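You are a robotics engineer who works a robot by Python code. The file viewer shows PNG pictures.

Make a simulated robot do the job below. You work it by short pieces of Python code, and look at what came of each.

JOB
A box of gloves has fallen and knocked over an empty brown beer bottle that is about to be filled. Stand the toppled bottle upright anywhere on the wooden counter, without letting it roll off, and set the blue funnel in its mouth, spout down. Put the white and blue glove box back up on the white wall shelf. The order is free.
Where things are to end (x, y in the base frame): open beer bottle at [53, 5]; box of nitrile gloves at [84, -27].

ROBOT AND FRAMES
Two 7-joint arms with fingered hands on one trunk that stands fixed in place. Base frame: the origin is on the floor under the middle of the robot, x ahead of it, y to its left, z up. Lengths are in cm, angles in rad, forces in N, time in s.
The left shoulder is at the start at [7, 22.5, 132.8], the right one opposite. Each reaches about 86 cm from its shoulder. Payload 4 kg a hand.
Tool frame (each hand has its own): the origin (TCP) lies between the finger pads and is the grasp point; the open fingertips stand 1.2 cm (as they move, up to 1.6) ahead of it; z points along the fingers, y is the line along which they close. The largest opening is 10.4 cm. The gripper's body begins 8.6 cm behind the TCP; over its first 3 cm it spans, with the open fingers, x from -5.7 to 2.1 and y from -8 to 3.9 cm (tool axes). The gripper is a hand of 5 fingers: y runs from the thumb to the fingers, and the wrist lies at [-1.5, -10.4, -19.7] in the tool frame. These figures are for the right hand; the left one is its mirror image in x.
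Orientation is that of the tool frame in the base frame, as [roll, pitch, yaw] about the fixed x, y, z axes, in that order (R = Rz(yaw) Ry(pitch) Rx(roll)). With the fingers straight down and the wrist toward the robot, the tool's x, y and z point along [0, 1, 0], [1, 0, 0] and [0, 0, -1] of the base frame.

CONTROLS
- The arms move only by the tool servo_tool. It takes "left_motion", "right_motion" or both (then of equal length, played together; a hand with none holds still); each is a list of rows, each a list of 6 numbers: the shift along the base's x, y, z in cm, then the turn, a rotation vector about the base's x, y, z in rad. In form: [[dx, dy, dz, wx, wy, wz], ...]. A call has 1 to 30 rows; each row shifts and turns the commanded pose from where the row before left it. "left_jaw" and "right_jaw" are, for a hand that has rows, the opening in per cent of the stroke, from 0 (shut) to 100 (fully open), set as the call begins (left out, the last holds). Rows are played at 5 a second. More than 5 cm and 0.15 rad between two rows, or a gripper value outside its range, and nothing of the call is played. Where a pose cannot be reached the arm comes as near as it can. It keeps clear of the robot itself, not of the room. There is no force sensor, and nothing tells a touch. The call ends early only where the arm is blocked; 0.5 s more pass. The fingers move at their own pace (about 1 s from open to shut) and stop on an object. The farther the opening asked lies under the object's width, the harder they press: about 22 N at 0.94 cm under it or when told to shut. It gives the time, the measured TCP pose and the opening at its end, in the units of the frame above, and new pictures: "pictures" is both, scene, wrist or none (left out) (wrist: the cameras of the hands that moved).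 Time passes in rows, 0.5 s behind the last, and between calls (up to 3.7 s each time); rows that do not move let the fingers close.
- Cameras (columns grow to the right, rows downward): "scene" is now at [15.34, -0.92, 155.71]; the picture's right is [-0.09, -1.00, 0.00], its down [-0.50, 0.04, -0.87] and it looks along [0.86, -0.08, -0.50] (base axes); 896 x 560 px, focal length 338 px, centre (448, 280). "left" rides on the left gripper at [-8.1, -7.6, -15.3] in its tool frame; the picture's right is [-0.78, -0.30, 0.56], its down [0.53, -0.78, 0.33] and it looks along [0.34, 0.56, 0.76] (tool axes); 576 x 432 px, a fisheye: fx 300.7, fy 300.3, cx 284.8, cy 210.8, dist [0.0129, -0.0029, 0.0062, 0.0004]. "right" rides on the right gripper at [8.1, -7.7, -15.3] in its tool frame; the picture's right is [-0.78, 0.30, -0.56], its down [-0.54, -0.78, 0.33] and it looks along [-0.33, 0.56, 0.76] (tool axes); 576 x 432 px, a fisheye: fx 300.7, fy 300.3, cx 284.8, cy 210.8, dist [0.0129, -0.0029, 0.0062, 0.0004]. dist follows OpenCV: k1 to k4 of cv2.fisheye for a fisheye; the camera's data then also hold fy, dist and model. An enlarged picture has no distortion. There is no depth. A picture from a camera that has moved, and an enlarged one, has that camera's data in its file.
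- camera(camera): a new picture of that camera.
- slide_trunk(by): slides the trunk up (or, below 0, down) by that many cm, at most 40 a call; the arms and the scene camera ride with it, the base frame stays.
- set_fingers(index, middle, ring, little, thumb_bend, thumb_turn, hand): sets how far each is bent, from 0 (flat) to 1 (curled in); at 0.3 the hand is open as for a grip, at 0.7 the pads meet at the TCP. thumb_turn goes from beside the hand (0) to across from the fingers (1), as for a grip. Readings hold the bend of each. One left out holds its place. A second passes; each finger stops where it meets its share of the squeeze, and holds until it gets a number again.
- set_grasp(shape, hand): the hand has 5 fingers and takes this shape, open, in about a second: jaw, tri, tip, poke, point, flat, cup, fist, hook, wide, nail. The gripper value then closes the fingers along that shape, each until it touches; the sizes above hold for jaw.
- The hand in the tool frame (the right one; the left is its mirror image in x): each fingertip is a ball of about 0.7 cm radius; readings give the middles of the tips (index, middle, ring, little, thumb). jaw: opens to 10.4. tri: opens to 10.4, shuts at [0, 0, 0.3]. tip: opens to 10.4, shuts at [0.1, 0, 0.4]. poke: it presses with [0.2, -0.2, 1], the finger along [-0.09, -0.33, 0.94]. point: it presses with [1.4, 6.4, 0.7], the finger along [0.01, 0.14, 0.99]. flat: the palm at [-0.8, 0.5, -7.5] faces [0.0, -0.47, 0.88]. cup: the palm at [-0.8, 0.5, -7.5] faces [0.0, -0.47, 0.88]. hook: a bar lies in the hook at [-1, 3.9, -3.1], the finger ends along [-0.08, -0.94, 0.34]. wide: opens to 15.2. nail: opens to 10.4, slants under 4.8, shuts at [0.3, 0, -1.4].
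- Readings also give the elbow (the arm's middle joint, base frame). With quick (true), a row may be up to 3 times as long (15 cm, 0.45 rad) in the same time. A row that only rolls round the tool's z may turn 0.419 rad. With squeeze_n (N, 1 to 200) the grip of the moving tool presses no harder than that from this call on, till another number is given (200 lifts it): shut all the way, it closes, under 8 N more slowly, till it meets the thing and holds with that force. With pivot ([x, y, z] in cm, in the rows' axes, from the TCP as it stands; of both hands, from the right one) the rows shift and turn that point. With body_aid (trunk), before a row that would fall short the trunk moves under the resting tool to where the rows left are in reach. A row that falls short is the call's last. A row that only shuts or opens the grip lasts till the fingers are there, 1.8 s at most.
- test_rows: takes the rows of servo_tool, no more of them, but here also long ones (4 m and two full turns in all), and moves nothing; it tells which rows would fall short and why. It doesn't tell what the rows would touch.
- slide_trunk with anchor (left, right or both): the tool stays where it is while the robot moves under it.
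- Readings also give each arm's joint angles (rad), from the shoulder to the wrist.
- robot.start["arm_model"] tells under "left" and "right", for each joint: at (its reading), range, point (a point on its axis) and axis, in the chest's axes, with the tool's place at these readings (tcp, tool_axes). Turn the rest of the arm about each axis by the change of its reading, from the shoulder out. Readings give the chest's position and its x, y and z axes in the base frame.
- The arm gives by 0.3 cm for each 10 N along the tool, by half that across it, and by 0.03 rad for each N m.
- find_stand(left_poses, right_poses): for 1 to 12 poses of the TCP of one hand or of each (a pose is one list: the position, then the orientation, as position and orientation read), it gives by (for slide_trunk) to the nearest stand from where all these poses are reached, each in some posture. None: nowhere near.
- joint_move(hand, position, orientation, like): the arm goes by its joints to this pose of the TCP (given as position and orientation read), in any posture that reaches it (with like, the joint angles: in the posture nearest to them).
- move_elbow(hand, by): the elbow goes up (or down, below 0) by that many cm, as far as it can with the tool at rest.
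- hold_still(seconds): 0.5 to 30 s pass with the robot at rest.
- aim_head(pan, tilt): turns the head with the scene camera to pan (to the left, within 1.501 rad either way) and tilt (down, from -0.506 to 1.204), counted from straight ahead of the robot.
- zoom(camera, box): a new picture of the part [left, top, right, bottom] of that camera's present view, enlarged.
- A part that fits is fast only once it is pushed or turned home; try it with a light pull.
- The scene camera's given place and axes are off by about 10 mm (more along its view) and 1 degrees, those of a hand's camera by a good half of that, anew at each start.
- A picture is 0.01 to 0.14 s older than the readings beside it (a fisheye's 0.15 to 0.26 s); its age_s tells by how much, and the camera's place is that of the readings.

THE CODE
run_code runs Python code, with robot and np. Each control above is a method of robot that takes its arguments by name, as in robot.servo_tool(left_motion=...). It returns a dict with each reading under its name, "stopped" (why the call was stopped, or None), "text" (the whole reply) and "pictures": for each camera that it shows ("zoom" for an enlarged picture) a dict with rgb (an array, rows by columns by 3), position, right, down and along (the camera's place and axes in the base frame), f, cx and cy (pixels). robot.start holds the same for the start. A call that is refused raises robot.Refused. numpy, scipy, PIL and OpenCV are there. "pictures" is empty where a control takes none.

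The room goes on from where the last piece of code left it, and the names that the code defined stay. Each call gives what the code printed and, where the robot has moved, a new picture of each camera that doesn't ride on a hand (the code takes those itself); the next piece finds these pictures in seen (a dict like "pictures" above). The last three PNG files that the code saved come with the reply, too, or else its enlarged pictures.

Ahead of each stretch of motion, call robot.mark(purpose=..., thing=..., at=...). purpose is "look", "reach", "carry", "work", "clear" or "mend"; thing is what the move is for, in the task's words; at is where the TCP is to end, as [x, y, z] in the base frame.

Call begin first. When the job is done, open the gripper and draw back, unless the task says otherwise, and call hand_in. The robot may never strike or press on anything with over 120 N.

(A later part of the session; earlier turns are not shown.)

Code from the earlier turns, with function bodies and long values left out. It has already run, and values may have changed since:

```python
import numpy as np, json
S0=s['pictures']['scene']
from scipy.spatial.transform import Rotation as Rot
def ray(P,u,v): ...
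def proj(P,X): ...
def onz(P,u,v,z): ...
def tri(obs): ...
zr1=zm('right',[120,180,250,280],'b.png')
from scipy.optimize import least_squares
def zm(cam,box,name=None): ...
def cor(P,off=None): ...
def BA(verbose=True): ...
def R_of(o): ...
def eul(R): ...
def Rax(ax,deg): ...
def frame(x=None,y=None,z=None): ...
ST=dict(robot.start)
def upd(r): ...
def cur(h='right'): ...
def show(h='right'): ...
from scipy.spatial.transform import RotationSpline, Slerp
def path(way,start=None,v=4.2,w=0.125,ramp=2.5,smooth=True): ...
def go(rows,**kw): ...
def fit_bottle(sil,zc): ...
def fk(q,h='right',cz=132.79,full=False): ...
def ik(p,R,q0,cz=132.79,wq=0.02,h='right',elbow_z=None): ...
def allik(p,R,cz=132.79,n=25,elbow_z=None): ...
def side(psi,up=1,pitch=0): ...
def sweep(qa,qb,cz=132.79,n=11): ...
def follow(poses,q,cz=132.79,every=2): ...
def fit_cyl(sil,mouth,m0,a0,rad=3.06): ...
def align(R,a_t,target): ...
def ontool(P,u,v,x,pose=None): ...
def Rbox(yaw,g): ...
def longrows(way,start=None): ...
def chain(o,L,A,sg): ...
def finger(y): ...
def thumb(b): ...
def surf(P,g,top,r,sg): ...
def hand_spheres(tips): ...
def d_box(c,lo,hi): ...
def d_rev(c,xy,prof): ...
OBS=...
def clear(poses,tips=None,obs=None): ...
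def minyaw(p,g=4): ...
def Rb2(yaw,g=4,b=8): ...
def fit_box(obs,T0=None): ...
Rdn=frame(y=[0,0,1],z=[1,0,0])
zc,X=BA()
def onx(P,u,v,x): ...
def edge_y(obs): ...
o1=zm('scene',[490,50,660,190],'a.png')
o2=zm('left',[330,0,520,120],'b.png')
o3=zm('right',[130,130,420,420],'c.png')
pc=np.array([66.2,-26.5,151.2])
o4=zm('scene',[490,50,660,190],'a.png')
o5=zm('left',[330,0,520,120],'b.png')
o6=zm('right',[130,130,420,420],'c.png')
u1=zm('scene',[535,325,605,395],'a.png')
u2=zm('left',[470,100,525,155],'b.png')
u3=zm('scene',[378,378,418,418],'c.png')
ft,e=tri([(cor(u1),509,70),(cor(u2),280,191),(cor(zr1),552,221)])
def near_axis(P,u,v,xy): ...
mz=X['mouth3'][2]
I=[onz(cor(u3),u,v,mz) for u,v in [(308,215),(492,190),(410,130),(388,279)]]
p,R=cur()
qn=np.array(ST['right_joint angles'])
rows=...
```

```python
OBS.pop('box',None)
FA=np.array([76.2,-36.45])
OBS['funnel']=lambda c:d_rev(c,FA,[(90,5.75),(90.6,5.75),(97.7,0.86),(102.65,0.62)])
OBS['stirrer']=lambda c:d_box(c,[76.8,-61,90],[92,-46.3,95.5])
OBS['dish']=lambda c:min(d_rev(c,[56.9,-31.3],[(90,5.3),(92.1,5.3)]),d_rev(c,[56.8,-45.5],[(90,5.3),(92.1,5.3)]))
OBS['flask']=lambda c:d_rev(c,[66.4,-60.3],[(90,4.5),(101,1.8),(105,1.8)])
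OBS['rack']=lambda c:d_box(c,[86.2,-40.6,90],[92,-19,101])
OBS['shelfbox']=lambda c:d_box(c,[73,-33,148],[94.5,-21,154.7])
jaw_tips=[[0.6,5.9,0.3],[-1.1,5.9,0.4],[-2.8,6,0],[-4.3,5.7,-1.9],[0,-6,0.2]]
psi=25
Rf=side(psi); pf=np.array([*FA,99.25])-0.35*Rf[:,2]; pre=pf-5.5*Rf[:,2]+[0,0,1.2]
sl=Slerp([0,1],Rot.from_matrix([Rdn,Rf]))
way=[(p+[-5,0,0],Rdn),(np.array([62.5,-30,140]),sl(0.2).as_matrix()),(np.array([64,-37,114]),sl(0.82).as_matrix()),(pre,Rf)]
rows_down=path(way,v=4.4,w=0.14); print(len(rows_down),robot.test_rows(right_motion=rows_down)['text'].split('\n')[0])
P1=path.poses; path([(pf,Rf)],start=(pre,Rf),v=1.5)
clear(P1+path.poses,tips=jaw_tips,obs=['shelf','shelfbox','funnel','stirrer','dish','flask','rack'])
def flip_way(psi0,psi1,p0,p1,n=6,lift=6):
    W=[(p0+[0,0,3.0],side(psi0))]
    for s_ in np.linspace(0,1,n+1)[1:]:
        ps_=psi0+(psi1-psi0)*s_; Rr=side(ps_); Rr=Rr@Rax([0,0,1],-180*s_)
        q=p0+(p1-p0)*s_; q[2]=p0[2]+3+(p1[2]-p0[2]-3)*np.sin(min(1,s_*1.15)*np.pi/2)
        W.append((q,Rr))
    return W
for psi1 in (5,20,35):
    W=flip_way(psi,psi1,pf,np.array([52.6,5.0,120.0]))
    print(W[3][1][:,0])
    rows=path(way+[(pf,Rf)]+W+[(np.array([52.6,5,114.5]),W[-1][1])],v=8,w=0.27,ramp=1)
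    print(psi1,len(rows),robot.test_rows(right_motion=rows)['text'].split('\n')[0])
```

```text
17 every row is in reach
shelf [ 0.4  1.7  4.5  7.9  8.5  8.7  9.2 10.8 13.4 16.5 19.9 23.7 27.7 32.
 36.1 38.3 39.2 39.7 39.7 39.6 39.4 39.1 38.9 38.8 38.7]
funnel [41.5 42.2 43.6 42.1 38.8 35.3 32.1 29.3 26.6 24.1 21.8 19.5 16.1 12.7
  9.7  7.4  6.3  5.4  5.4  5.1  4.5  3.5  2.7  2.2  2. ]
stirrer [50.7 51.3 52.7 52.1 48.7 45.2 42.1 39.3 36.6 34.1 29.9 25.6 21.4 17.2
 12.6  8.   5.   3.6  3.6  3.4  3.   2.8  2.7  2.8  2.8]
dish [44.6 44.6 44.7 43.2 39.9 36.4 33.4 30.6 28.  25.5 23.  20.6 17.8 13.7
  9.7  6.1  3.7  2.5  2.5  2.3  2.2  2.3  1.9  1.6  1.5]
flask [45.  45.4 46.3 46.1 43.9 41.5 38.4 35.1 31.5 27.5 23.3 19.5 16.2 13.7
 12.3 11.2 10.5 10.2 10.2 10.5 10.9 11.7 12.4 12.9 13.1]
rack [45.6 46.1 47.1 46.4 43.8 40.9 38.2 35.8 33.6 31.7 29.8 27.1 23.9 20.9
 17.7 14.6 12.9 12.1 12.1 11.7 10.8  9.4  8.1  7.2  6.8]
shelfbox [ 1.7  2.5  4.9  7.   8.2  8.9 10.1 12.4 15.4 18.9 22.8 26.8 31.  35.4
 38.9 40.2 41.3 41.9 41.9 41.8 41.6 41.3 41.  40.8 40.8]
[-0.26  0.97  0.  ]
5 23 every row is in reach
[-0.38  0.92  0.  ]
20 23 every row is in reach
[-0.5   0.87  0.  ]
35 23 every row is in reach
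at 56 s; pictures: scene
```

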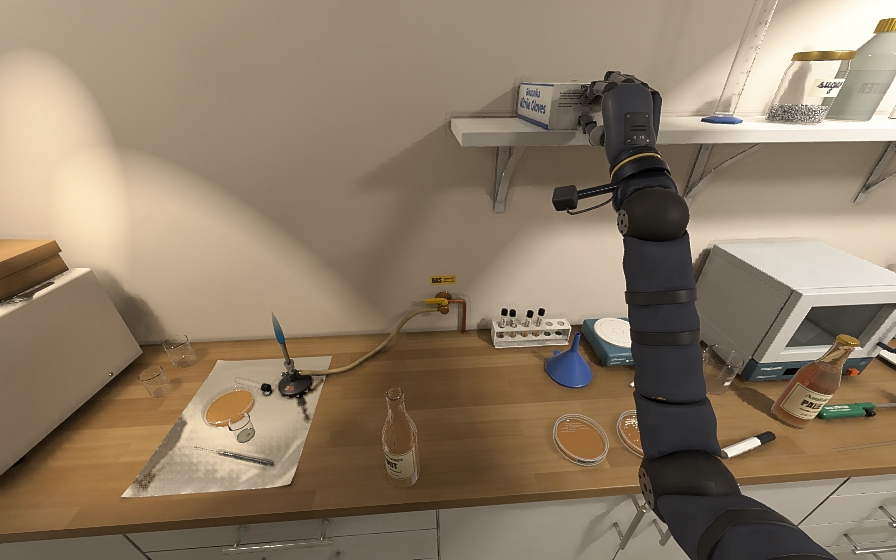

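```python
robot.mark(purpose='reach',thing='blue funnel',at=pf.round(1).tolist())
r=go(rows_down)
if not r['stopped']:
    upd(robot.set_grasp(shape='tri',hand='right')); show()
v1=zm('scene',[520,315,650,440],'a.png'); v2=zm('left',[460,90,560,190],'b.png'); v3=zm('right',[150,150,400,400],'c.png')
```

```text
t 59.9 stopped None pos [70.91, -39.02, 100.42] ori [-0.311, -1.565, -2.398] gap 1.34 
 bend [0.65, 0.65, 0.65, 0.65, 0.64, 1.0] tips [[0.52, 1.3, 0.35], [-1.16, 1.26, 0.34], [-2.78, 1.3, 0.14], [-4.37, 1.62, -1.19], [0.01, -1.37, 0.2]] 
 q [0.307, 0.293, 0.054, 1.154, 0.782, 0.096, 1.058] elbow [18.53, -32.24, 103.89] chest [0.03, -0.07, 132.69]
t 60.8 stopped None pos [70.89, -38.97, 100.45] ori [-0.711, -1.568, -2.0] gap 9.65 
 bend [0.32, 0.32, 0.93, 0.94, 0.35, 0.98] tips [[0.88, 5.46, 0.37], [-0.82, 5.58, 0.45], [-2.53, -0.72, -5.13], [-3.59, -0.93, -5.87], [0.05, -5.74, 0.2]] 
 q [0.307, 0.29, 0.061, 1.157, 0.778, 0.089, 1.052] elbow [18.37, -31.74, 103.26] chest [0.01, -0.04, 132.69]
at 62 s; pictures: scene, a.png, b.png, c.png
```

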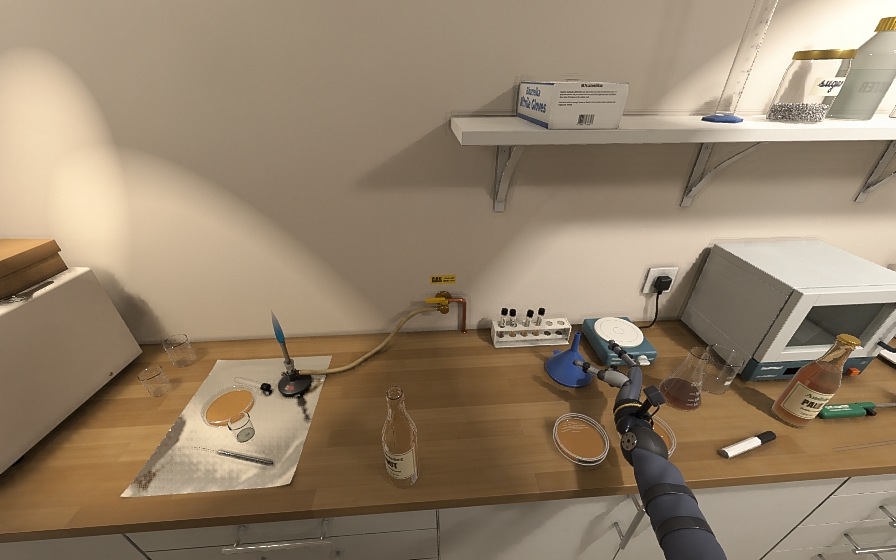

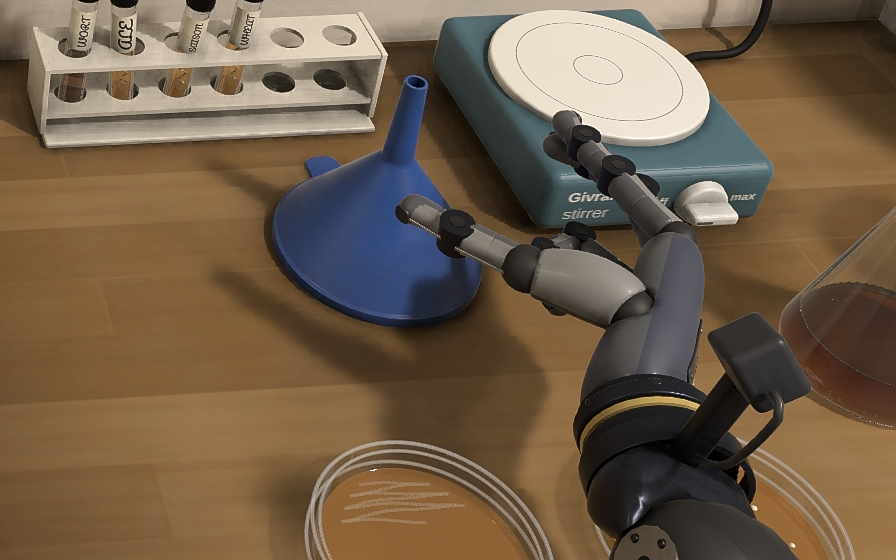

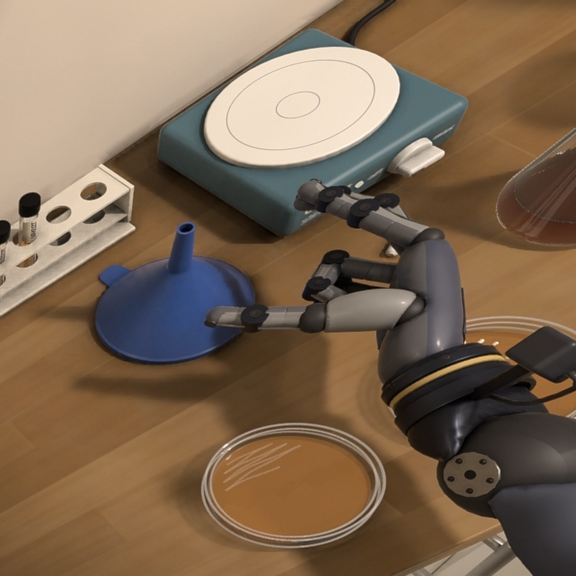

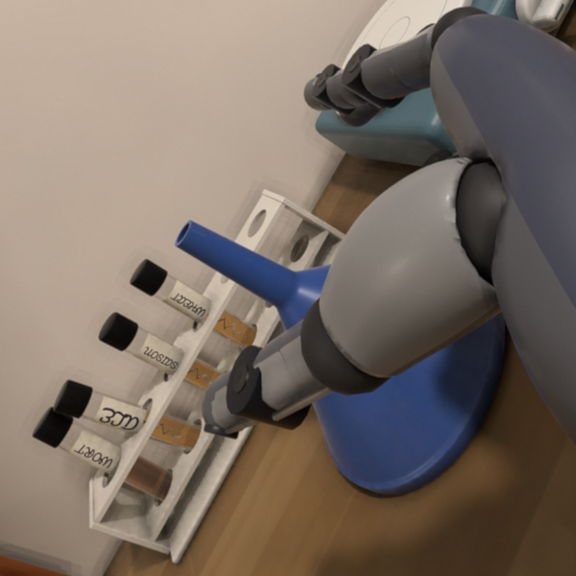

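```python
p,R=cur()
v4=zm('right',[200,170,330,340],'a.png')
for k,o in dict(itip=[(v1,566,123),(v2,312,192),(v3,320,95)],ttip=[(v1,411,209),(v2,218,317),(v3,222,408)],rPIP=[(v1,577,237),(v2,335,260)],rDIP=[(v1,545,247),(v2,318,290)],ftip=[(v1,416,82),(v2,186,229),(v3,185,234)],junc=[(v1,399,156),(v2,180,266),(v3,288,290)]).items():
    Xx,e=tri([(cor(P),u,v) for P,u,v in o]); print(k,Xx,R.T@(Xx-p),e)
for t in ST['right_fingertips']: print([proj(cor(P),p+R@t) for P in (v1,v2,v3)])
```

```text
itip [ 73.47 -43.78 101.67] [1.23 5.45 0.34] [0.16, 0.2, 0.03]
ttip [ 68.66 -33.46 100.98] [ 0.52 -5.94  0.27] [0.1, 0.03, 0.08]
rPIP [ 69.18 -43.09  97.71] [-2.72  3.04 -3.28] [0.03, 0.03]
rDIP [ 66.91 -39.75  99.57] [-0.87 -0.95 -3.94] [0.03, 0.03]
ftip [ 76.19 -36.46 102.66] [ 2.2  -0.07  5.87] [0.09, 0.03, 0.06]
junc [ 76.17 -36.5   97.46] [-3.   -0.04  5.82] [0.12, 0.08, 0.05]
[array([567.05, 126.63]), array([307.62, 196.8 ]), array([326.98,  99.2 ])]
[array([559.3 , 149.18]), array([302.52, 209.42]), array([359.35, 120.81])]
[array([559.23, 285.11]), array([334.4 , 303.51]), array([472.71, 260.55])]
[array([563.59, 311.82]), array([341.13, 315.79]), array([519.84, 281.24])]
[array([414.28, 213.97]), array([219.27, 318.71]), array([240.96, 409.58])]
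at 64 s; pictures: a.png
```

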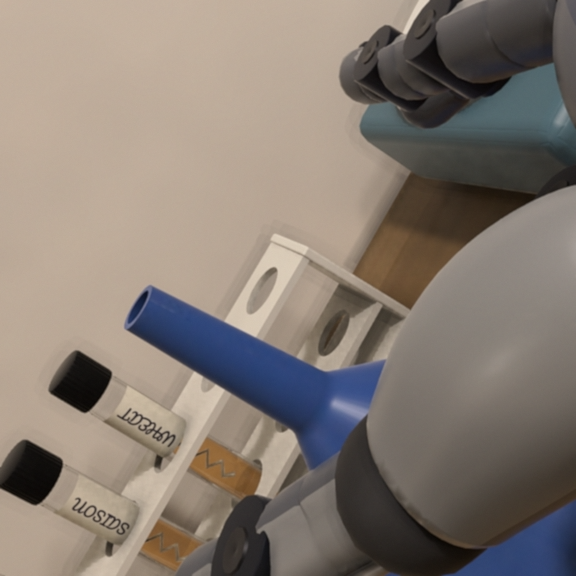

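```python
p,R=cur(); pf=p+R@np.array([-1.62,-0.05,5.54]); print(pf)
rows=path([(pf,side(psi))],v=1.5,ramp=2)
print(robot.test_rows(right_motion=rows)['text'])
robot.mark(purpose='reach',thing='blue funnel',at=pf.round(1).tolist())
r=go(rows,right_jaw=38)
w1=zm('scene',[540,322,620,392],'a.png'); w2=zm('left',[470,95,535,160],'b.png'); w3=zm('right',[190,180,340,340],'c.png')
```

```text
[ 75.91 -36.61  98.84]
every row is in reach
right fingertips at the last pose, as now bent (base frame): [[78.7, -41.4, 99.6], [78.9, -41.7, 97.9], [70.7, -38.3, 96.3], [70.1, -38.4, 95.2], [73.6, -31.2, 98.8]]
t 67.3 stopped None pos [75.95, -36.63, 98.92] ori [-0.501, -1.565, -2.2] gap 3.97 
 bend [0.55, 0.55, 0.95, 0.97, 0.54, 1.0] tips [[0.92, 2.64, 0.41], [-0.86, 2.57, 0.4], [-2.51, -0.68, -5.58], [-3.7, -0.76, -6.25], [0.01, -2.74, 0.15]] 
 q [0.506, 0.298, -0.138, 0.843, 0.768, 0.253, 1.152] elbow [24.01, -31.79, 105.73] chest [0.02, -0.03, 132.69]
at 67 s; pictures: scene, a.png, b.png, c.png
```

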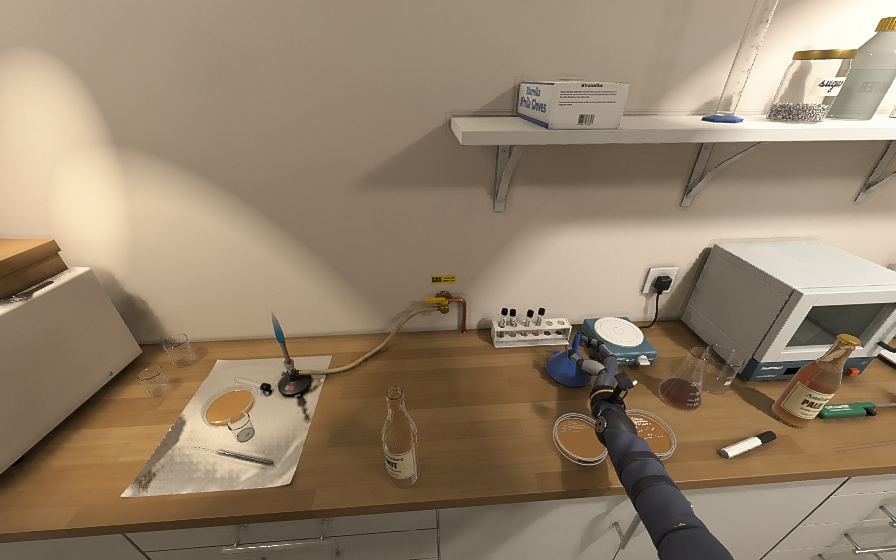

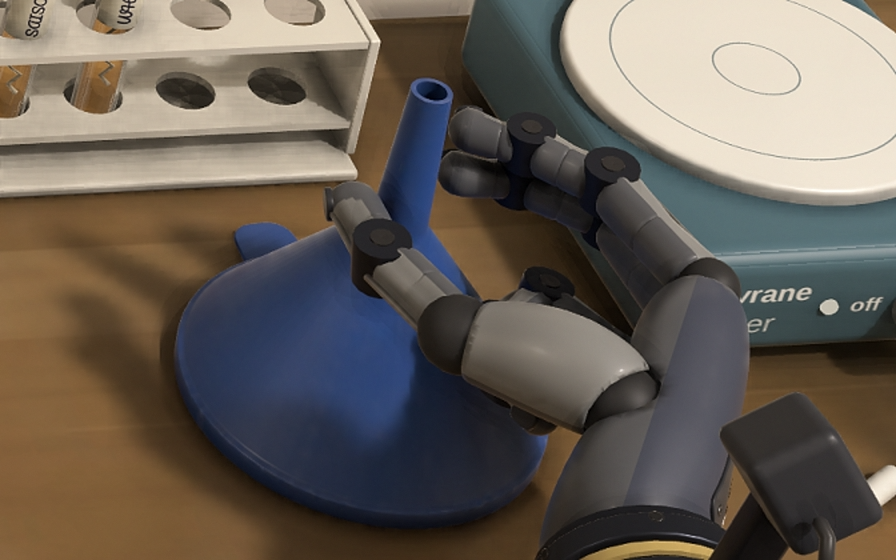

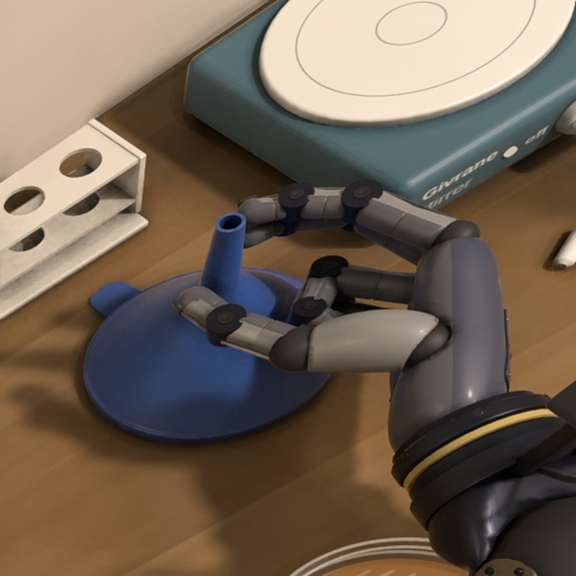

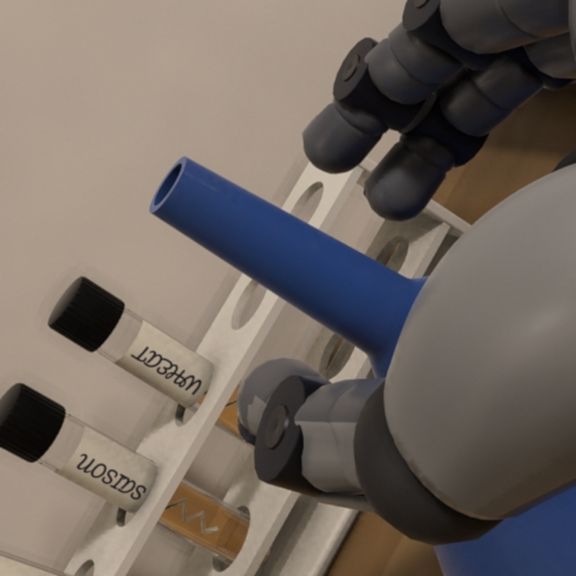

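```python
p,R=cur()
for k,o in dict(itip=[(w1,474,130),(w2,257,211),(w3,334,143)],mtip=[(w1,463,172),(w3,395,189)],ttip=[(w1,352,205),(w2,194,303),(w3,277,398)],ftip=[(w1,431,92),(w2,231,221),(w3,168,185)]).items():
    Xx,e=tri([(cor(P),u,v) for P,u,v in o]); print(k,Xx,R.T@(Xx-p),e)
for t in ST['right_fingertips']: print([proj(cor(P),p+R@t) for P in (w1,w2,w3)])
```

```text
itip [ 77.08 -38.81 100.22] [1.3  2.45 0.09] [0.19, 0.12, 0.07]
mtip [ 77.01 -38.67  98.56] [-0.35  2.3   0.08] [0.09, 0.09]
ttip [ 74.83 -34.15  99.47] [ 0.54 -2.72  0.05] [0.11, 0.03, 0.1]
ftip [ 75.91 -36.4  102.9 ] [ 3.98 -0.24  0.08] [0.18, 0.1, 0.09]
[array([473.19, 128.86]), array([248.69, 213.39]), array([344.46, 153.28])]
[array([459.87, 173.33]), array([243.71, 235.72]), array([409.59, 198.94])]
[array([529.63, 372.34]), array([334.31, 331.06]), array([662.1 , 325.72])]
[array([537.04, 417.04]), array([344.61, 348.58]), array([749.15, 359.04])]
[array([348.73, 214.35]), array([189.96, 308.53]), array([299.81, 418.18])]
at 67 s; pictures: none, as the robot has not moved
```

```python
r=go([[0]*6],right_jaw=0,squeeze_n=15)
w4=zm('scene',[540,322,620,392],'a.png'); w5=zm('left',[470,95,535,160],'b.png'); w6=zm('right',[190,180,340,340],'c.png')
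```

```text
t 68.8 stopped None pos [75.97, -36.62, 98.91] ori [-0.501, -1.565, -2.2] gap 1.19 
 bend [0.67, 0.67, 0.96, 0.97, 0.63, 1.0] tips [[0.92, 1.05, 0.4], [-0.96, 1.12, 0.42], [-2.51, -0.68, -5.58], [-3.65, -0.85, -6.37], [-0.05, -1.87, 0.24]] 
 q [0.508, 0.297, -0.138, 0.841, 0.768, 0.251, 1.152] elbow [23.93, -31.91, 106.17] chest [0.02, -0.04, 132.69]
at 69 s; pictures: scene, a.png, b.png, c.png
```

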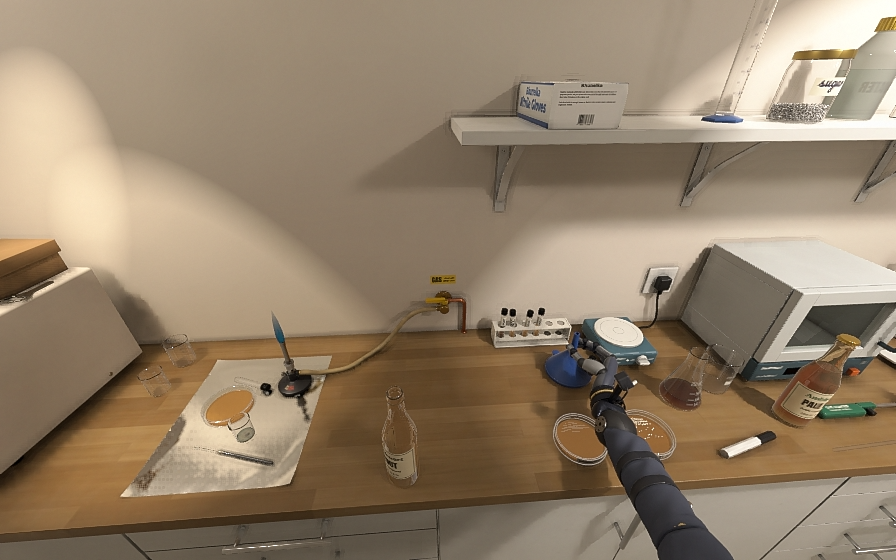

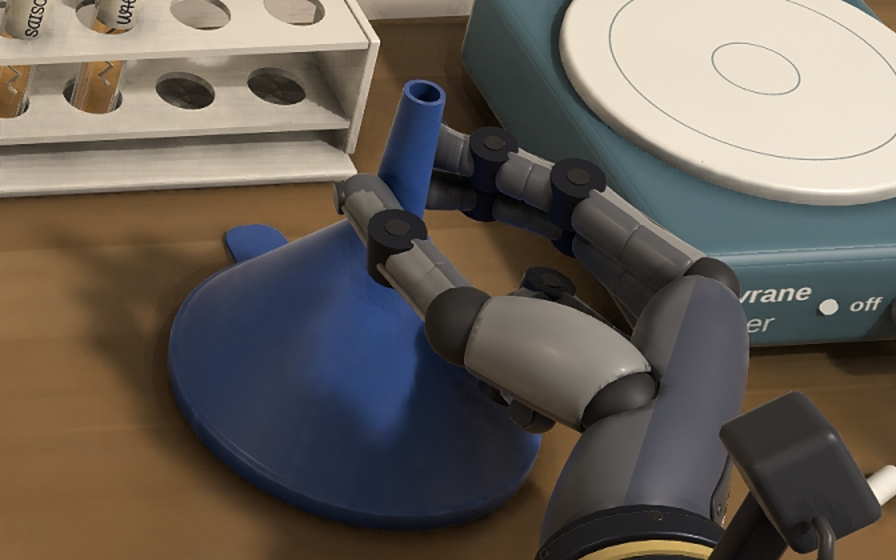

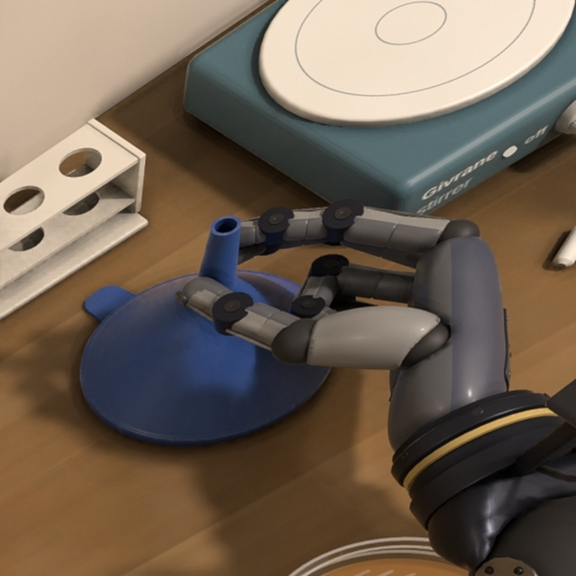

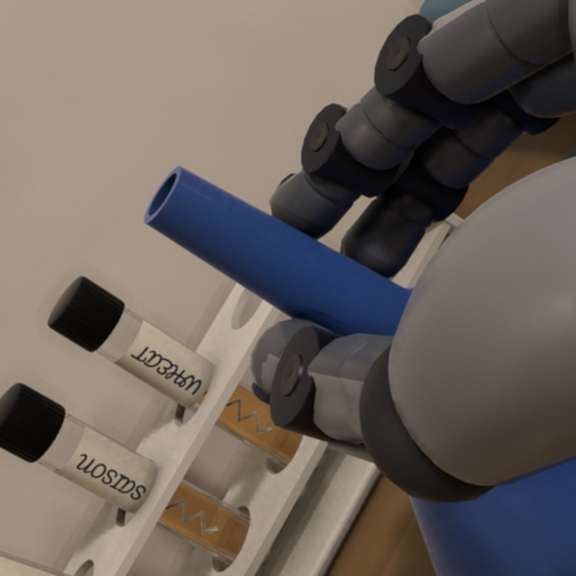

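```python
p,R=cur()
for k,o in dict(ftip=[(w4,424,93),(w5,225,225),(w6,163,196)]).items():
    Xx,e=tri([(cor(P),u,v) for P,u,v in o]); print(k,Xx,R.T@(Xx-p),e)
MO=np.array([52.62,5.03,112.85]); OBS['bottle']=lambda c:d_rev(c,MO[:2],[(90,3.1),(103,3.1),(107.5,1.6),(112.9,1.35)])
fun_pts=[np.array([-8.9,-0.4+r_*np.cos(a),0.3+r_*np.sin(a)]) for a in np.linspace(0,2*np.pi,16,endpoint=False) for r_ in (5.8,)]+[np.array([3.7,-0.4,0.3]),R.T@(np.array([84,-35.5,90.1])-p)]
def flip_way(psi0,psi1,p0,p1,n=8):
    W=[(p0+[0,0,4.0],side(psi0))]
    for s_ in np.linspace(0,1,n+1)[1:]:
        Rr=side(psi0+(psi1-psi0)*s_)@Rax([0,0,1],-180*s_)
        q=p0+(p1-p0)*s_; q[2]=p0[2]+4+(p1[2]+0.0-p0[2]-4)*np.sin(min(1,s_*1.2)*np.pi/2)
        W.append((q,Rr))
    return W
for psi1 in (-20,-12,0):
    W=flip_way(psi,psi1,p,MO+[0,0,6.5])
    rows=path(W+[(MO+[0,0,2],W[-1][1])],v=4,w=0.148,ramp=1.5)
    print(psi1,len(rows),robot.test_rows(right_motion=rows)['text'].split('\n')[0])
    if psi1==-12:
        clear(path.poses,obs=['bottle','stirrer','dish','flask'])
        for k in ('bottle','stirrer','flask','rack','counter','dish'): print('funnel-',k,np.array([min(OBS[k](pp+RR@c) for c in fun_pts) for pp,RR in path.poses]).round(1))
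        follow(path.poses,np.array(ST['right_joint angles']),every=4)
```

```text
ftip [ 75.91 -36.17 102.86] [ 3.95 -0.45  0.16] [0.16, 0.07, 0.09]
-20 25 every row is in reach
-12 25 every row is in reach
bottle [33.4 33.3 32.8 30.5 28.  25.3 22.5 19.9 17.6 15.6 13.8 12.3 11.1 10.1
  9.5  9.1  9.   9.1  8.4  7.3  6.2  5.4  5.   4.8  2.2  0.2]
stirrer [ 5.7  6.4  7.6 10.1 13.  15.8 18.7 21.7 24.7 27.8 30.5 33.1 35.7 38.2
 40.2 42.2 44.2 46.3 48.3 50.3 52.3 54.4 57.1 59.  58.3 57.6]
dish [ 1.   3.1  5.4  5.4  5.1  5.3  5.8  6.5  7.6  8.7 10.  11.5 13.  14.7
 16.7 18.6 20.8 23.1 25.5 28.  29.6 31.2 33.5 35.4 34.4 33.6]
flask [13.  13.5 14.3 16.2 18.5 20.3 22.2 24.4 26.9 29.6 32.4 35.1 37.6 39.9
 42.4 44.  45.8 47.8 49.9 52.3 54.8 57.7 61.2 63.6 63.4 63. ]
funnel- bottle [38.5 38.5 38.8 38.  36.6 35.9 33.6 31.4 29.2 26.9 24.6 22.5 20.4 18.4
 16.5 14.6 12.8 11.   9.3  7.6  5.9  4.3  2.9  2.7  0.2  0.2]
funnel- stirrer [ 4.4  4.4  4.1  5.6  8.2 10.7 13.6 16.7 19.7 21.6 23.2 25.  27.1 29.4
 31.9 34.6 37.4 40.4 43.5 46.5 49.6 52.9 56.6 59.6 58.9 57.9]
funnel- flask [15.8 15.9 16.3 17.4 18.9 20.3 21.6 22.9 24.7 26.9 29.4 31.9 33.6 35.1
 36.7 38.7 41.  43.6 46.3 49.2 52.2 55.4 59.2 62.4 62.2 61.6]
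funnel- rack [ 2.2  2.2  2.1  2.8  3.8  4.6  6.1  8.2 10.6 12.5 14.4 16.5 18.8 20.9
 23.2 25.5 27.8 30.1 32.4 34.6 36.9 39.2 41.8 43.3 42.6 41.8]
funnel- counter [ 0.   2.   4.6  5.3  5.9  7.   8.3  9.7 11.4 13.1 15.  17.  19.1 21.2
 23.3 25.4 26.3 26.4 26.2 26.  25.9 25.7 25.6 25.6 23.1 21.1]
funnel- dish [ 8.7  8.7  9.2  8.9  8.5  8.7  9.3 10.2 11.5 12.7 14.2 16.  17.9 19.9
 21.9 24.1 26.3 28.6 30.9 33.2 35.2 36.2 37.7 38.8 37.3 36.2]
0 [ 75.97 -36.62  98.91] [ 0.51  0.3  -0.14  0.84  0.77  0.25  1.16] e 0.0 elb [ 24.11 -31.93 106.15] wr [ 53.68 -35.58  97.35]
4 [ 73.33 -31.9  106.44] [0.38 0.09 0.11 1.2  0.55 0.23 0.76] e 0.0 elb [ 20.89 -25.83 102.99] wr [ 51.6  -30.25 101.4 ]
8 [ 69.03 -24.25 111.64] [0.27 0.01 0.04 1.4  0.28 0.43 0.42] e 0.0 elb [ 17.63 -22.82 101.5 ] wr [ 48.65 -24.16 102.44]
12 [ 64.76 -16.62 115.85] [ 0.17 -0.   -0.07  1.61 -0.    0.42  0.09] e 0.0 elb [ 14.65 -22.18 100.64] wr [ 45.28 -19.94 105.38]
16 [ 60.49  -9.   118.51] [ 0.11  0.05 -0.26  1.87 -0.3   0.17 -0.19] e 0.0 elb [ 12.52 -23.72 100.23] wr [ 40.79 -15.58 110.21]
20 [ 56.21  -1.38 119.34] [ 0.2   0.18 -0.61  2.08 -0.49 -0.37 -0.49] e 0.0 elb [ 15.09 -27.26 101.11] wr [ 35.51  -9.09 115.86]
24 [ 52.62   5.03 116.83] [ 0.32  0.1  -0.91  2.1  -0.55 -0.88 -0.85] e 0.0 elb [ 18.64 -24.3  101.92] wr [ 31.16  -1.08 118.33]
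25 [ 52.62   5.03 114.85] [ 0.28  0.11 -0.91  2.07 -0.6  -0.82 -0.81] e 0.0 elb [ 17.43 -24.67 101.51] wr [ 31.16  -1.08 116.35]
0 25 every row is in reach
at 69 s; pictures: scene
```

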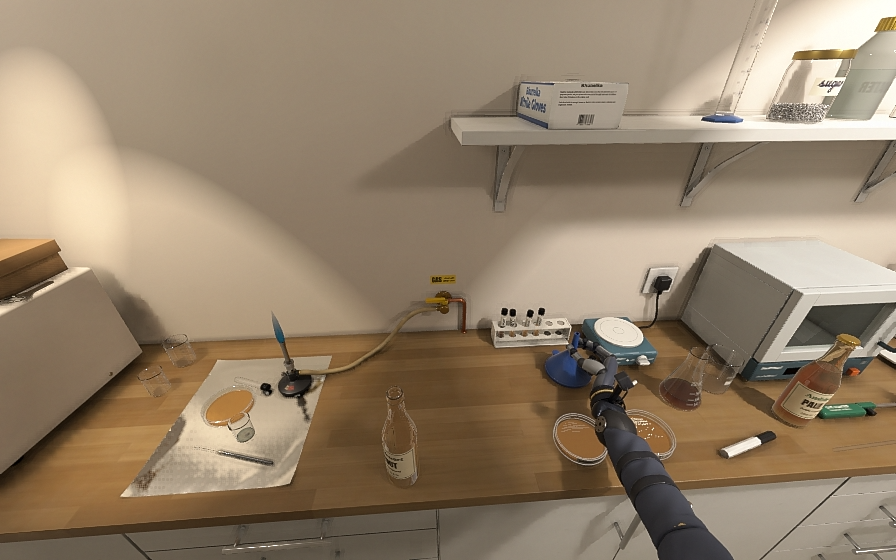

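```python
psi1=-15; Re=side(psi1)@Rax([0,0,1],-180)
tip_t=np.array([3.7,-0.4,0.3]); pe=MO+[0,0,2.3]-Re@tip_t
W=flip_way(psi,psi1,p,pe+[0,0,1.0]); W[-1]=(pe,Re); W[0]=(p+[-0.3,0,4.5],side(psi))
rows=path(W,v=3.2,w=0.135,ramp=2.5)
t=robot.test_rows(right_motion=rows[:30])['text']; print(len(rows),pe,t)
for k in ('bottle','stirrer','rack','counter'): print('funnel-',k,np.array([min(OBS[k](pp+RR@c) for c in fun_pts) for pp,RR in path.poses]).round(1))
if t.startswith('every') and len(rows)<=30:
    robot.mark(purpose='carry',thing='blue funnel',at=(pe-[0,0,4]).round(1).tolist())
    r=go(rows)
    x1=zm('scene',[350,320,450,420],'a.png'); x2=zm('right',[130,150,340,340],'b.png'); x3=zm('left',[370,195,470,295],'c.png')
```

```text
28 [ 52.43   5.49 118.85] every row is in reach
right fingertips at the last pose, as now bent (base frame): [[53.1, 6.3, 117.9], [53.1, 6.4, 119.7], [46.8, 6.3, 121.3], [46.1, 6.3, 122.4], [52.3, 3.8, 118.8]]
funnel- bottle [38.5 38.5 38.4 38.6 37.9 36.8 36.1 34.5 32.6 30.7 28.5 26.5 24.5 22.5
 20.7 18.9 17.2 15.5 13.9 12.3 10.7  9.2  7.7  6.2  4.9  3.7  2.7  2.4
  2.2]
funnel- stirrer [ 4.4  4.4  4.4  4.2  5.5  7.7  9.9 12.4 15.2 18.  20.5 22.  23.5 25.2
 27.  29.1 31.3 33.7 36.2 38.8 41.5 44.2 47.  49.8 52.6 55.3 57.8 59.5
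 60. ]
funnel- rack [ 2.2  2.2  2.3  2.5  3.   3.7  4.4  5.4  7.2  9.2 11.4 13.  14.8 16.7
 18.8 20.7 22.8 24.9 27.  29.  31.1 33.2 35.2 37.2 39.2 41.  42.3 43.2
 43.6]
funnel- counter [ 0.   1.   3.1  4.9  5.4  5.9  6.7  7.8  9.1 10.5 12.  13.7 15.4 17.2
 19.1 20.9 22.9 24.8 26.6 26.8 26.8 26.7 26.5 26.4 26.3 26.  25.6 25.3
 25.1]
t 75.1 stopped None pos [52.47, 5.42, 118.72] ori [-1.103, 1.563, -1.365] gap 0.97 
 bend [0.67, 0.67, 1.0, 1.0, 0.63, 1.0] tips [[0.9, 0.83, 0.37], [-0.96, 1.12, 0.42], [-2.49, -0.5, -6.54], [-3.73, -0.42, -7.14], [-0.06, -1.63, 0.32]] 
 q [0.34, 0.028, -0.915, 2.103, -0.592, -0.965, -0.892] elbow [19.35, -21.8, 101.85] chest [0.02, -0.04, 132.73]
at 75 s; pictures: scene, a.png, b.png, c.png
```

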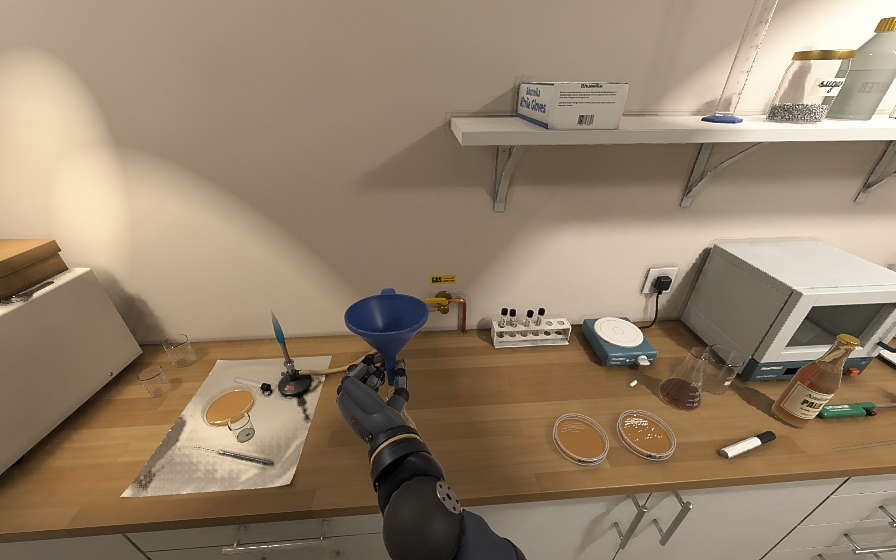

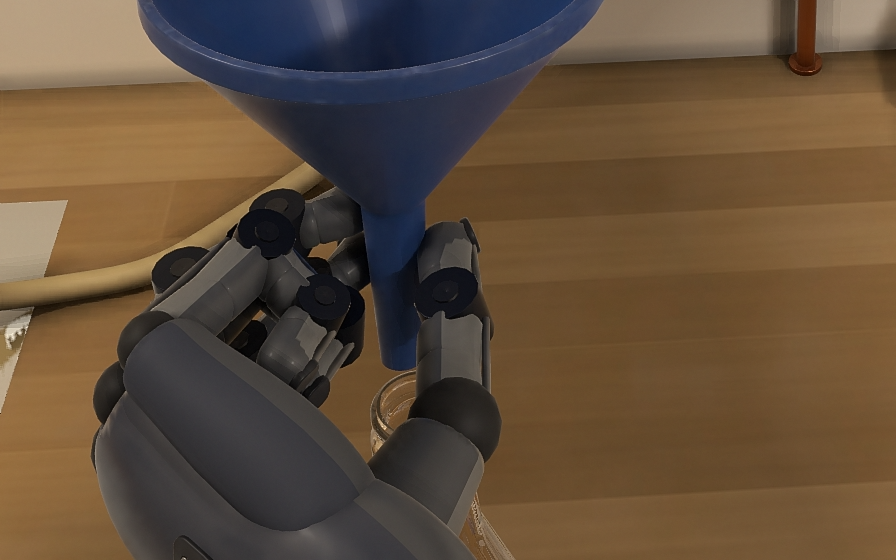

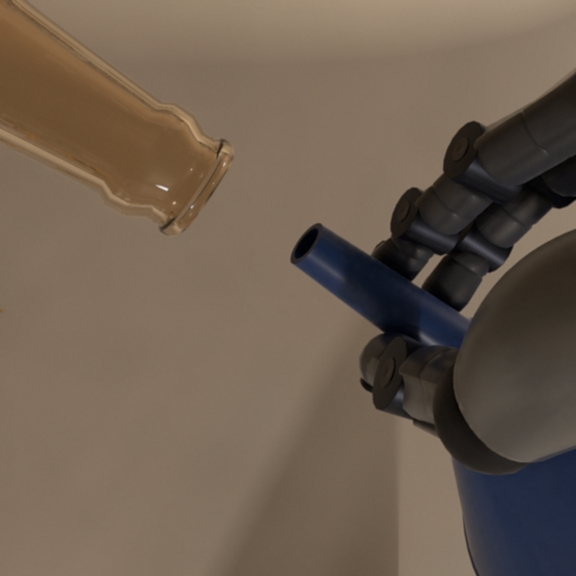

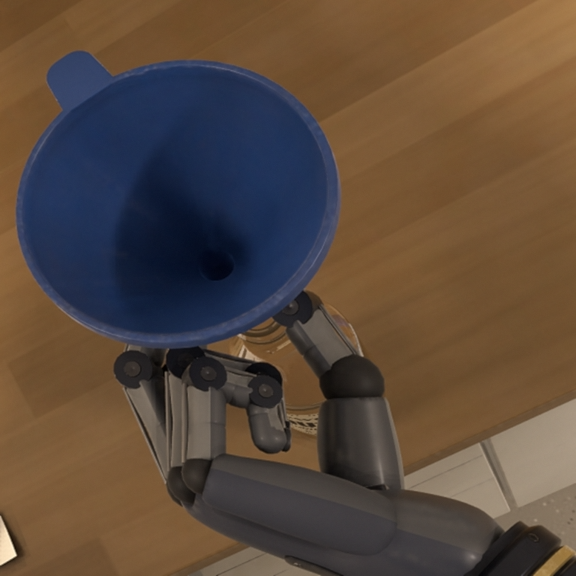

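```python
y1=zm('scene',[378,368,418,408],'a.png'); y2=zm('right',[170,195,260,270],'b.png'); y3=zm('scene',[335,280,440,375],'c.png')
p,R=cur()
for P in (y1,y2): print(proj(cor(P),MO),proj(cor(P),p+R@tip_t))
```

```text
[395.39 341.72] [388.7  202.83]
[187.49 192.03] [371.62 315.91]
at 75 s; pictures: a.png, b.png, c.png
```

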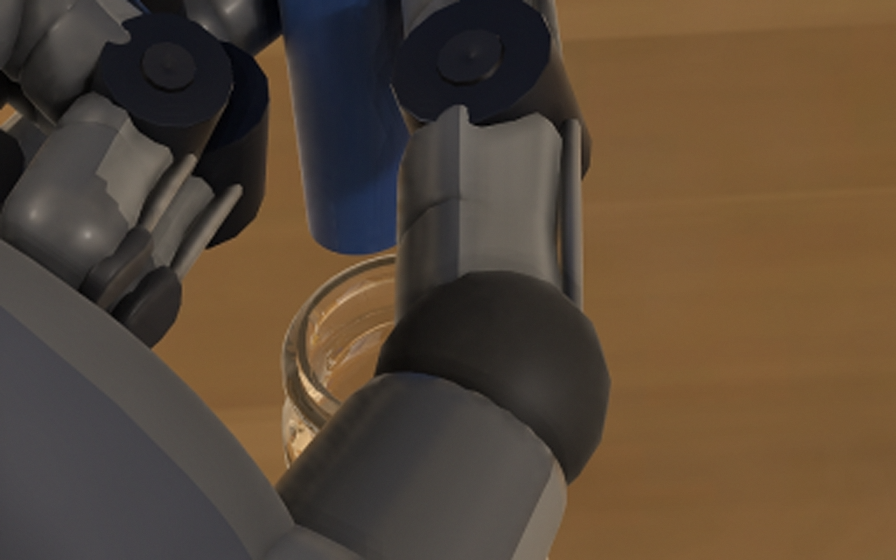

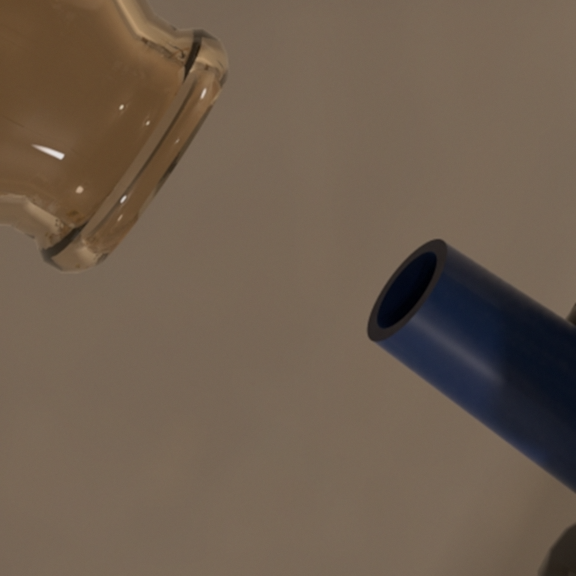

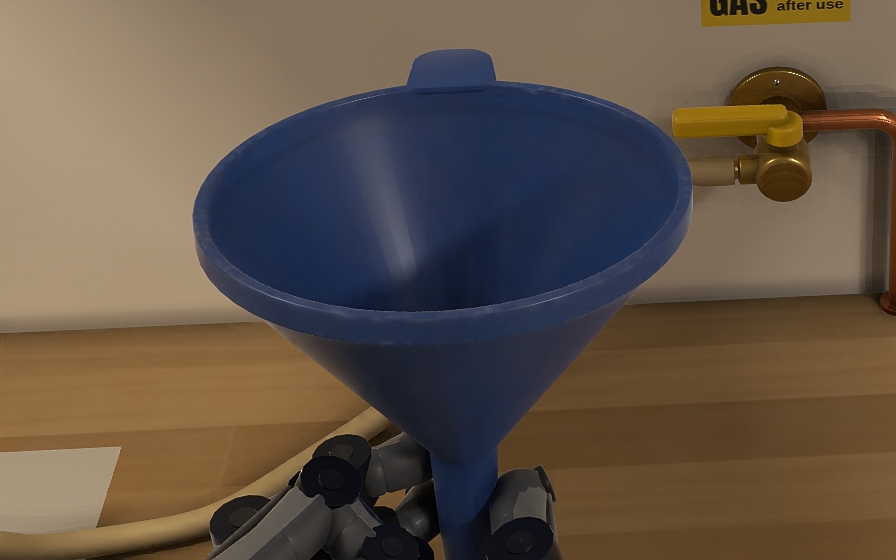

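```python
def fit_circle(obs,c0,n0,r0,fix_r=False,fix_n=True):
    th=np.linspace(0,2*np.pi,720)
    def un(x):
        n=np.array(n0,float)+(0 if fix_n else np.array([x[4],x[5],0])); n/=np.linalg.norm(n); return x[:3],n,(r0 if fix_r else x[3])
    def f(x):
        c,n,r_=un(x); e1=np.cross(n,[1,0,0]); e1/=np.linalg.norm(e1); e2=np.cross(n,e1)
        C=c+r_*(np.outer(np.cos(th),e1)+np.outer(np.sin(th),e2)); out=[]
        for P,u,v in obs:
            o,d=ray(cor(P),u,v); dd=np.linalg.norm(np.cross(C-o,d),axis=1); i=dd.argmin()
            nn=np.cross(d,C[(i+1)%719]-C[(i-1)%719]); nn/=np.linalg.norm(nn); out.append((C[i]-o)@nn)
        return np.r_[out,1e-4*(x[3:]-[r0,0,0])]
    so=least_squares(f,np.r_[c0,r0,0,0],diff_step=1e-5); return (*un(so.x),so.fun[:len(obs)])
tipc,e=tri([(cor(y1),363,214),(cor(y2),407,290)]); print('tip',tipc,e,R.T@(tipc-p))
tf=fit_circle([(y2,441,239),(y2,373,341),(y2,387,280),(y2,425,303),(y2,446,256),(y2,368,325),(y1,312,237),(y1,330,250),(y1,357,254),(y1,392,249)],tipc,[0,0,1],0.62); print('tip fit',tf)
mo,e=tri([(cor(y1),400,339),(cor(y2),160,166)]); print('mouth',mo,e)
lip,e=tri([(cor(y1),402,356),(cor(y2),133,150)]); print('lip',lip,e)
for P,uv in ((y2,[(210,31),(56,268)]),): print('lip r',[near_axis(P,u,v,lip[:2]) for u,v in uv])
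rim=fit_circle([(y3,193,215),(y3,692,178),(y3,520,82),(y3,340,99),(y3,400,312),(y3,560,289),(y3,250,280),(y3,640,112),(x3,17,205),(x3,190,60),(x3,336,185),(x3,290,95),(x3,150,336),(x3,280,297),(x3,55,295),(x3,45,125)],[52.6,5,127.7],[0,0,1],5.72,fix_n=False); print('rim',rim)
ax=rim[0]-tf[0]; print('axis',ax/np.linalg.norm(ax)*100,np.linalg.norm(ax))
print('offset tip-mouth',tf[0]-mo, tf[0]-lip)
```

```text
tip [ 52.4    5.23 115.14] [0.05, 0.05] [ 3.58 -0.18 -0.03]
tip fit (array([ 52.56,   5.16, 115.21]), array([0., 0., 1.]), np.float64(0.7685004263863036), array([ 0.01, -0.09,  0.09,  0.01,  0.02,  0.02,  0.03,  0.  ,  0.  ,
       -0.02]))
mouth [ 52.92   5.09 112.53] [0.07, 0.07]
lip [ 52.93   5.09 112.24] [0.07, 0.07]
lip r [(1.43, 112.2), (1.25, 112.24)]
rim (array([ 53.74,   4.73, 127.84]), array([ 0.14, -0.03,  0.99]), np.float64(5.6609580613092705), array([-0.12,  0.04,  0.02,  0.03, -0.  ,  0.05, -0.04, -0.01,  0.04,
        0.02, -0.06,  0.03,  0.06, -0.06,  0.13, -0.1 ]))
axis [ 9.28 -3.36 99.51] 12.695361449066839
offset tip-mouth [-0.36  0.06  2.68] [-0.37  0.06  2.97]
at 75 s; pictures: none, as the robot has not moved
```

```python
for P,a_,b_ in ((w3,(184,157),(151,211)),(w6,(179,167),(146,222)),(y2,(441,239),(373,341))):
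    d1=ray(cor(P),*a_)[1]; d2=ray(cor(P),*b_)[1]; print('tip angle',np.degrees(np.arccos(d1@d2)))
ax=np.array([0.128,-0.035,1]); ax/=np.linalg.norm(ax)
tip_t=R.T@(tipc-p); ax_t=R.T@ax
R2=align(R,ax_t,np.array([0,0,1.])); p2=mo+[0,0,0.75]-R2@tip_t
print(p,p2)
rows=path([(p2+[0,0,0.7],R2),(p2,R2)],v=0.5,w=0.04,ramp=1.5)
print(len(rows),robot.test_rows(right_motion=rows)['text'])
print(np.array([pp+RR@tip_t-mo for pp,RR in path.poses]))
r=go(rows)
y4=zm('scene',[378,368,418,408],'a.png'); y5=zm('right',[190,205,280,280],'b.png'); y6=zm('scene',[335,290,440,400],'c.png')
```

```text
tip angle 3.523654553780137
tip angle 3.558367689898034
tip angle 3.82084529914056
[ 52.47   5.42 118.72] [ 52.53   5.41 116.83]
6 every row is in reach
right fingertips at the last pose, as now bent (base frame): [[53.2, 6.2, 116.1], [53.0, 6.5, 117.8], [45.7, 6.9, 118.5], [45.1, 6.9, 119.6], [52.4, 3.8, 116.9]]
[[-0.52  0.14  2.62]
 [-0.44  0.12  2.48]
 [-0.28  0.08  2.18]
 [-0.14  0.04  1.83]
 [-0.    0.    1.45]
 [ 0.   -0.    0.98]
 [ 0.   -0.    0.75]]
t 76.6 stopped None pos [52.51, 5.49, 117.02] ori [-0.046, 1.431, -0.308] gap 0.97 
 bend [0.67, 0.67, 1.0, 1.0, 0.63, 1.0] tips [[0.9, 0.83, 0.37], [-0.96, 1.12, 0.42], [-2.49, -0.5, -6.54], [-3.73, -0.42, -7.14], [-0.06, -1.63, 0.32]] 
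 q [0.271, 0.072, -0.932, 2.03, -0.81, -0.773, -0.78] elbow [16.63, -23.21, 101.34] chest [0.02, -0.02, 132.73]
at 77 s; pictures: scene, a.png, b.png, c.png
```

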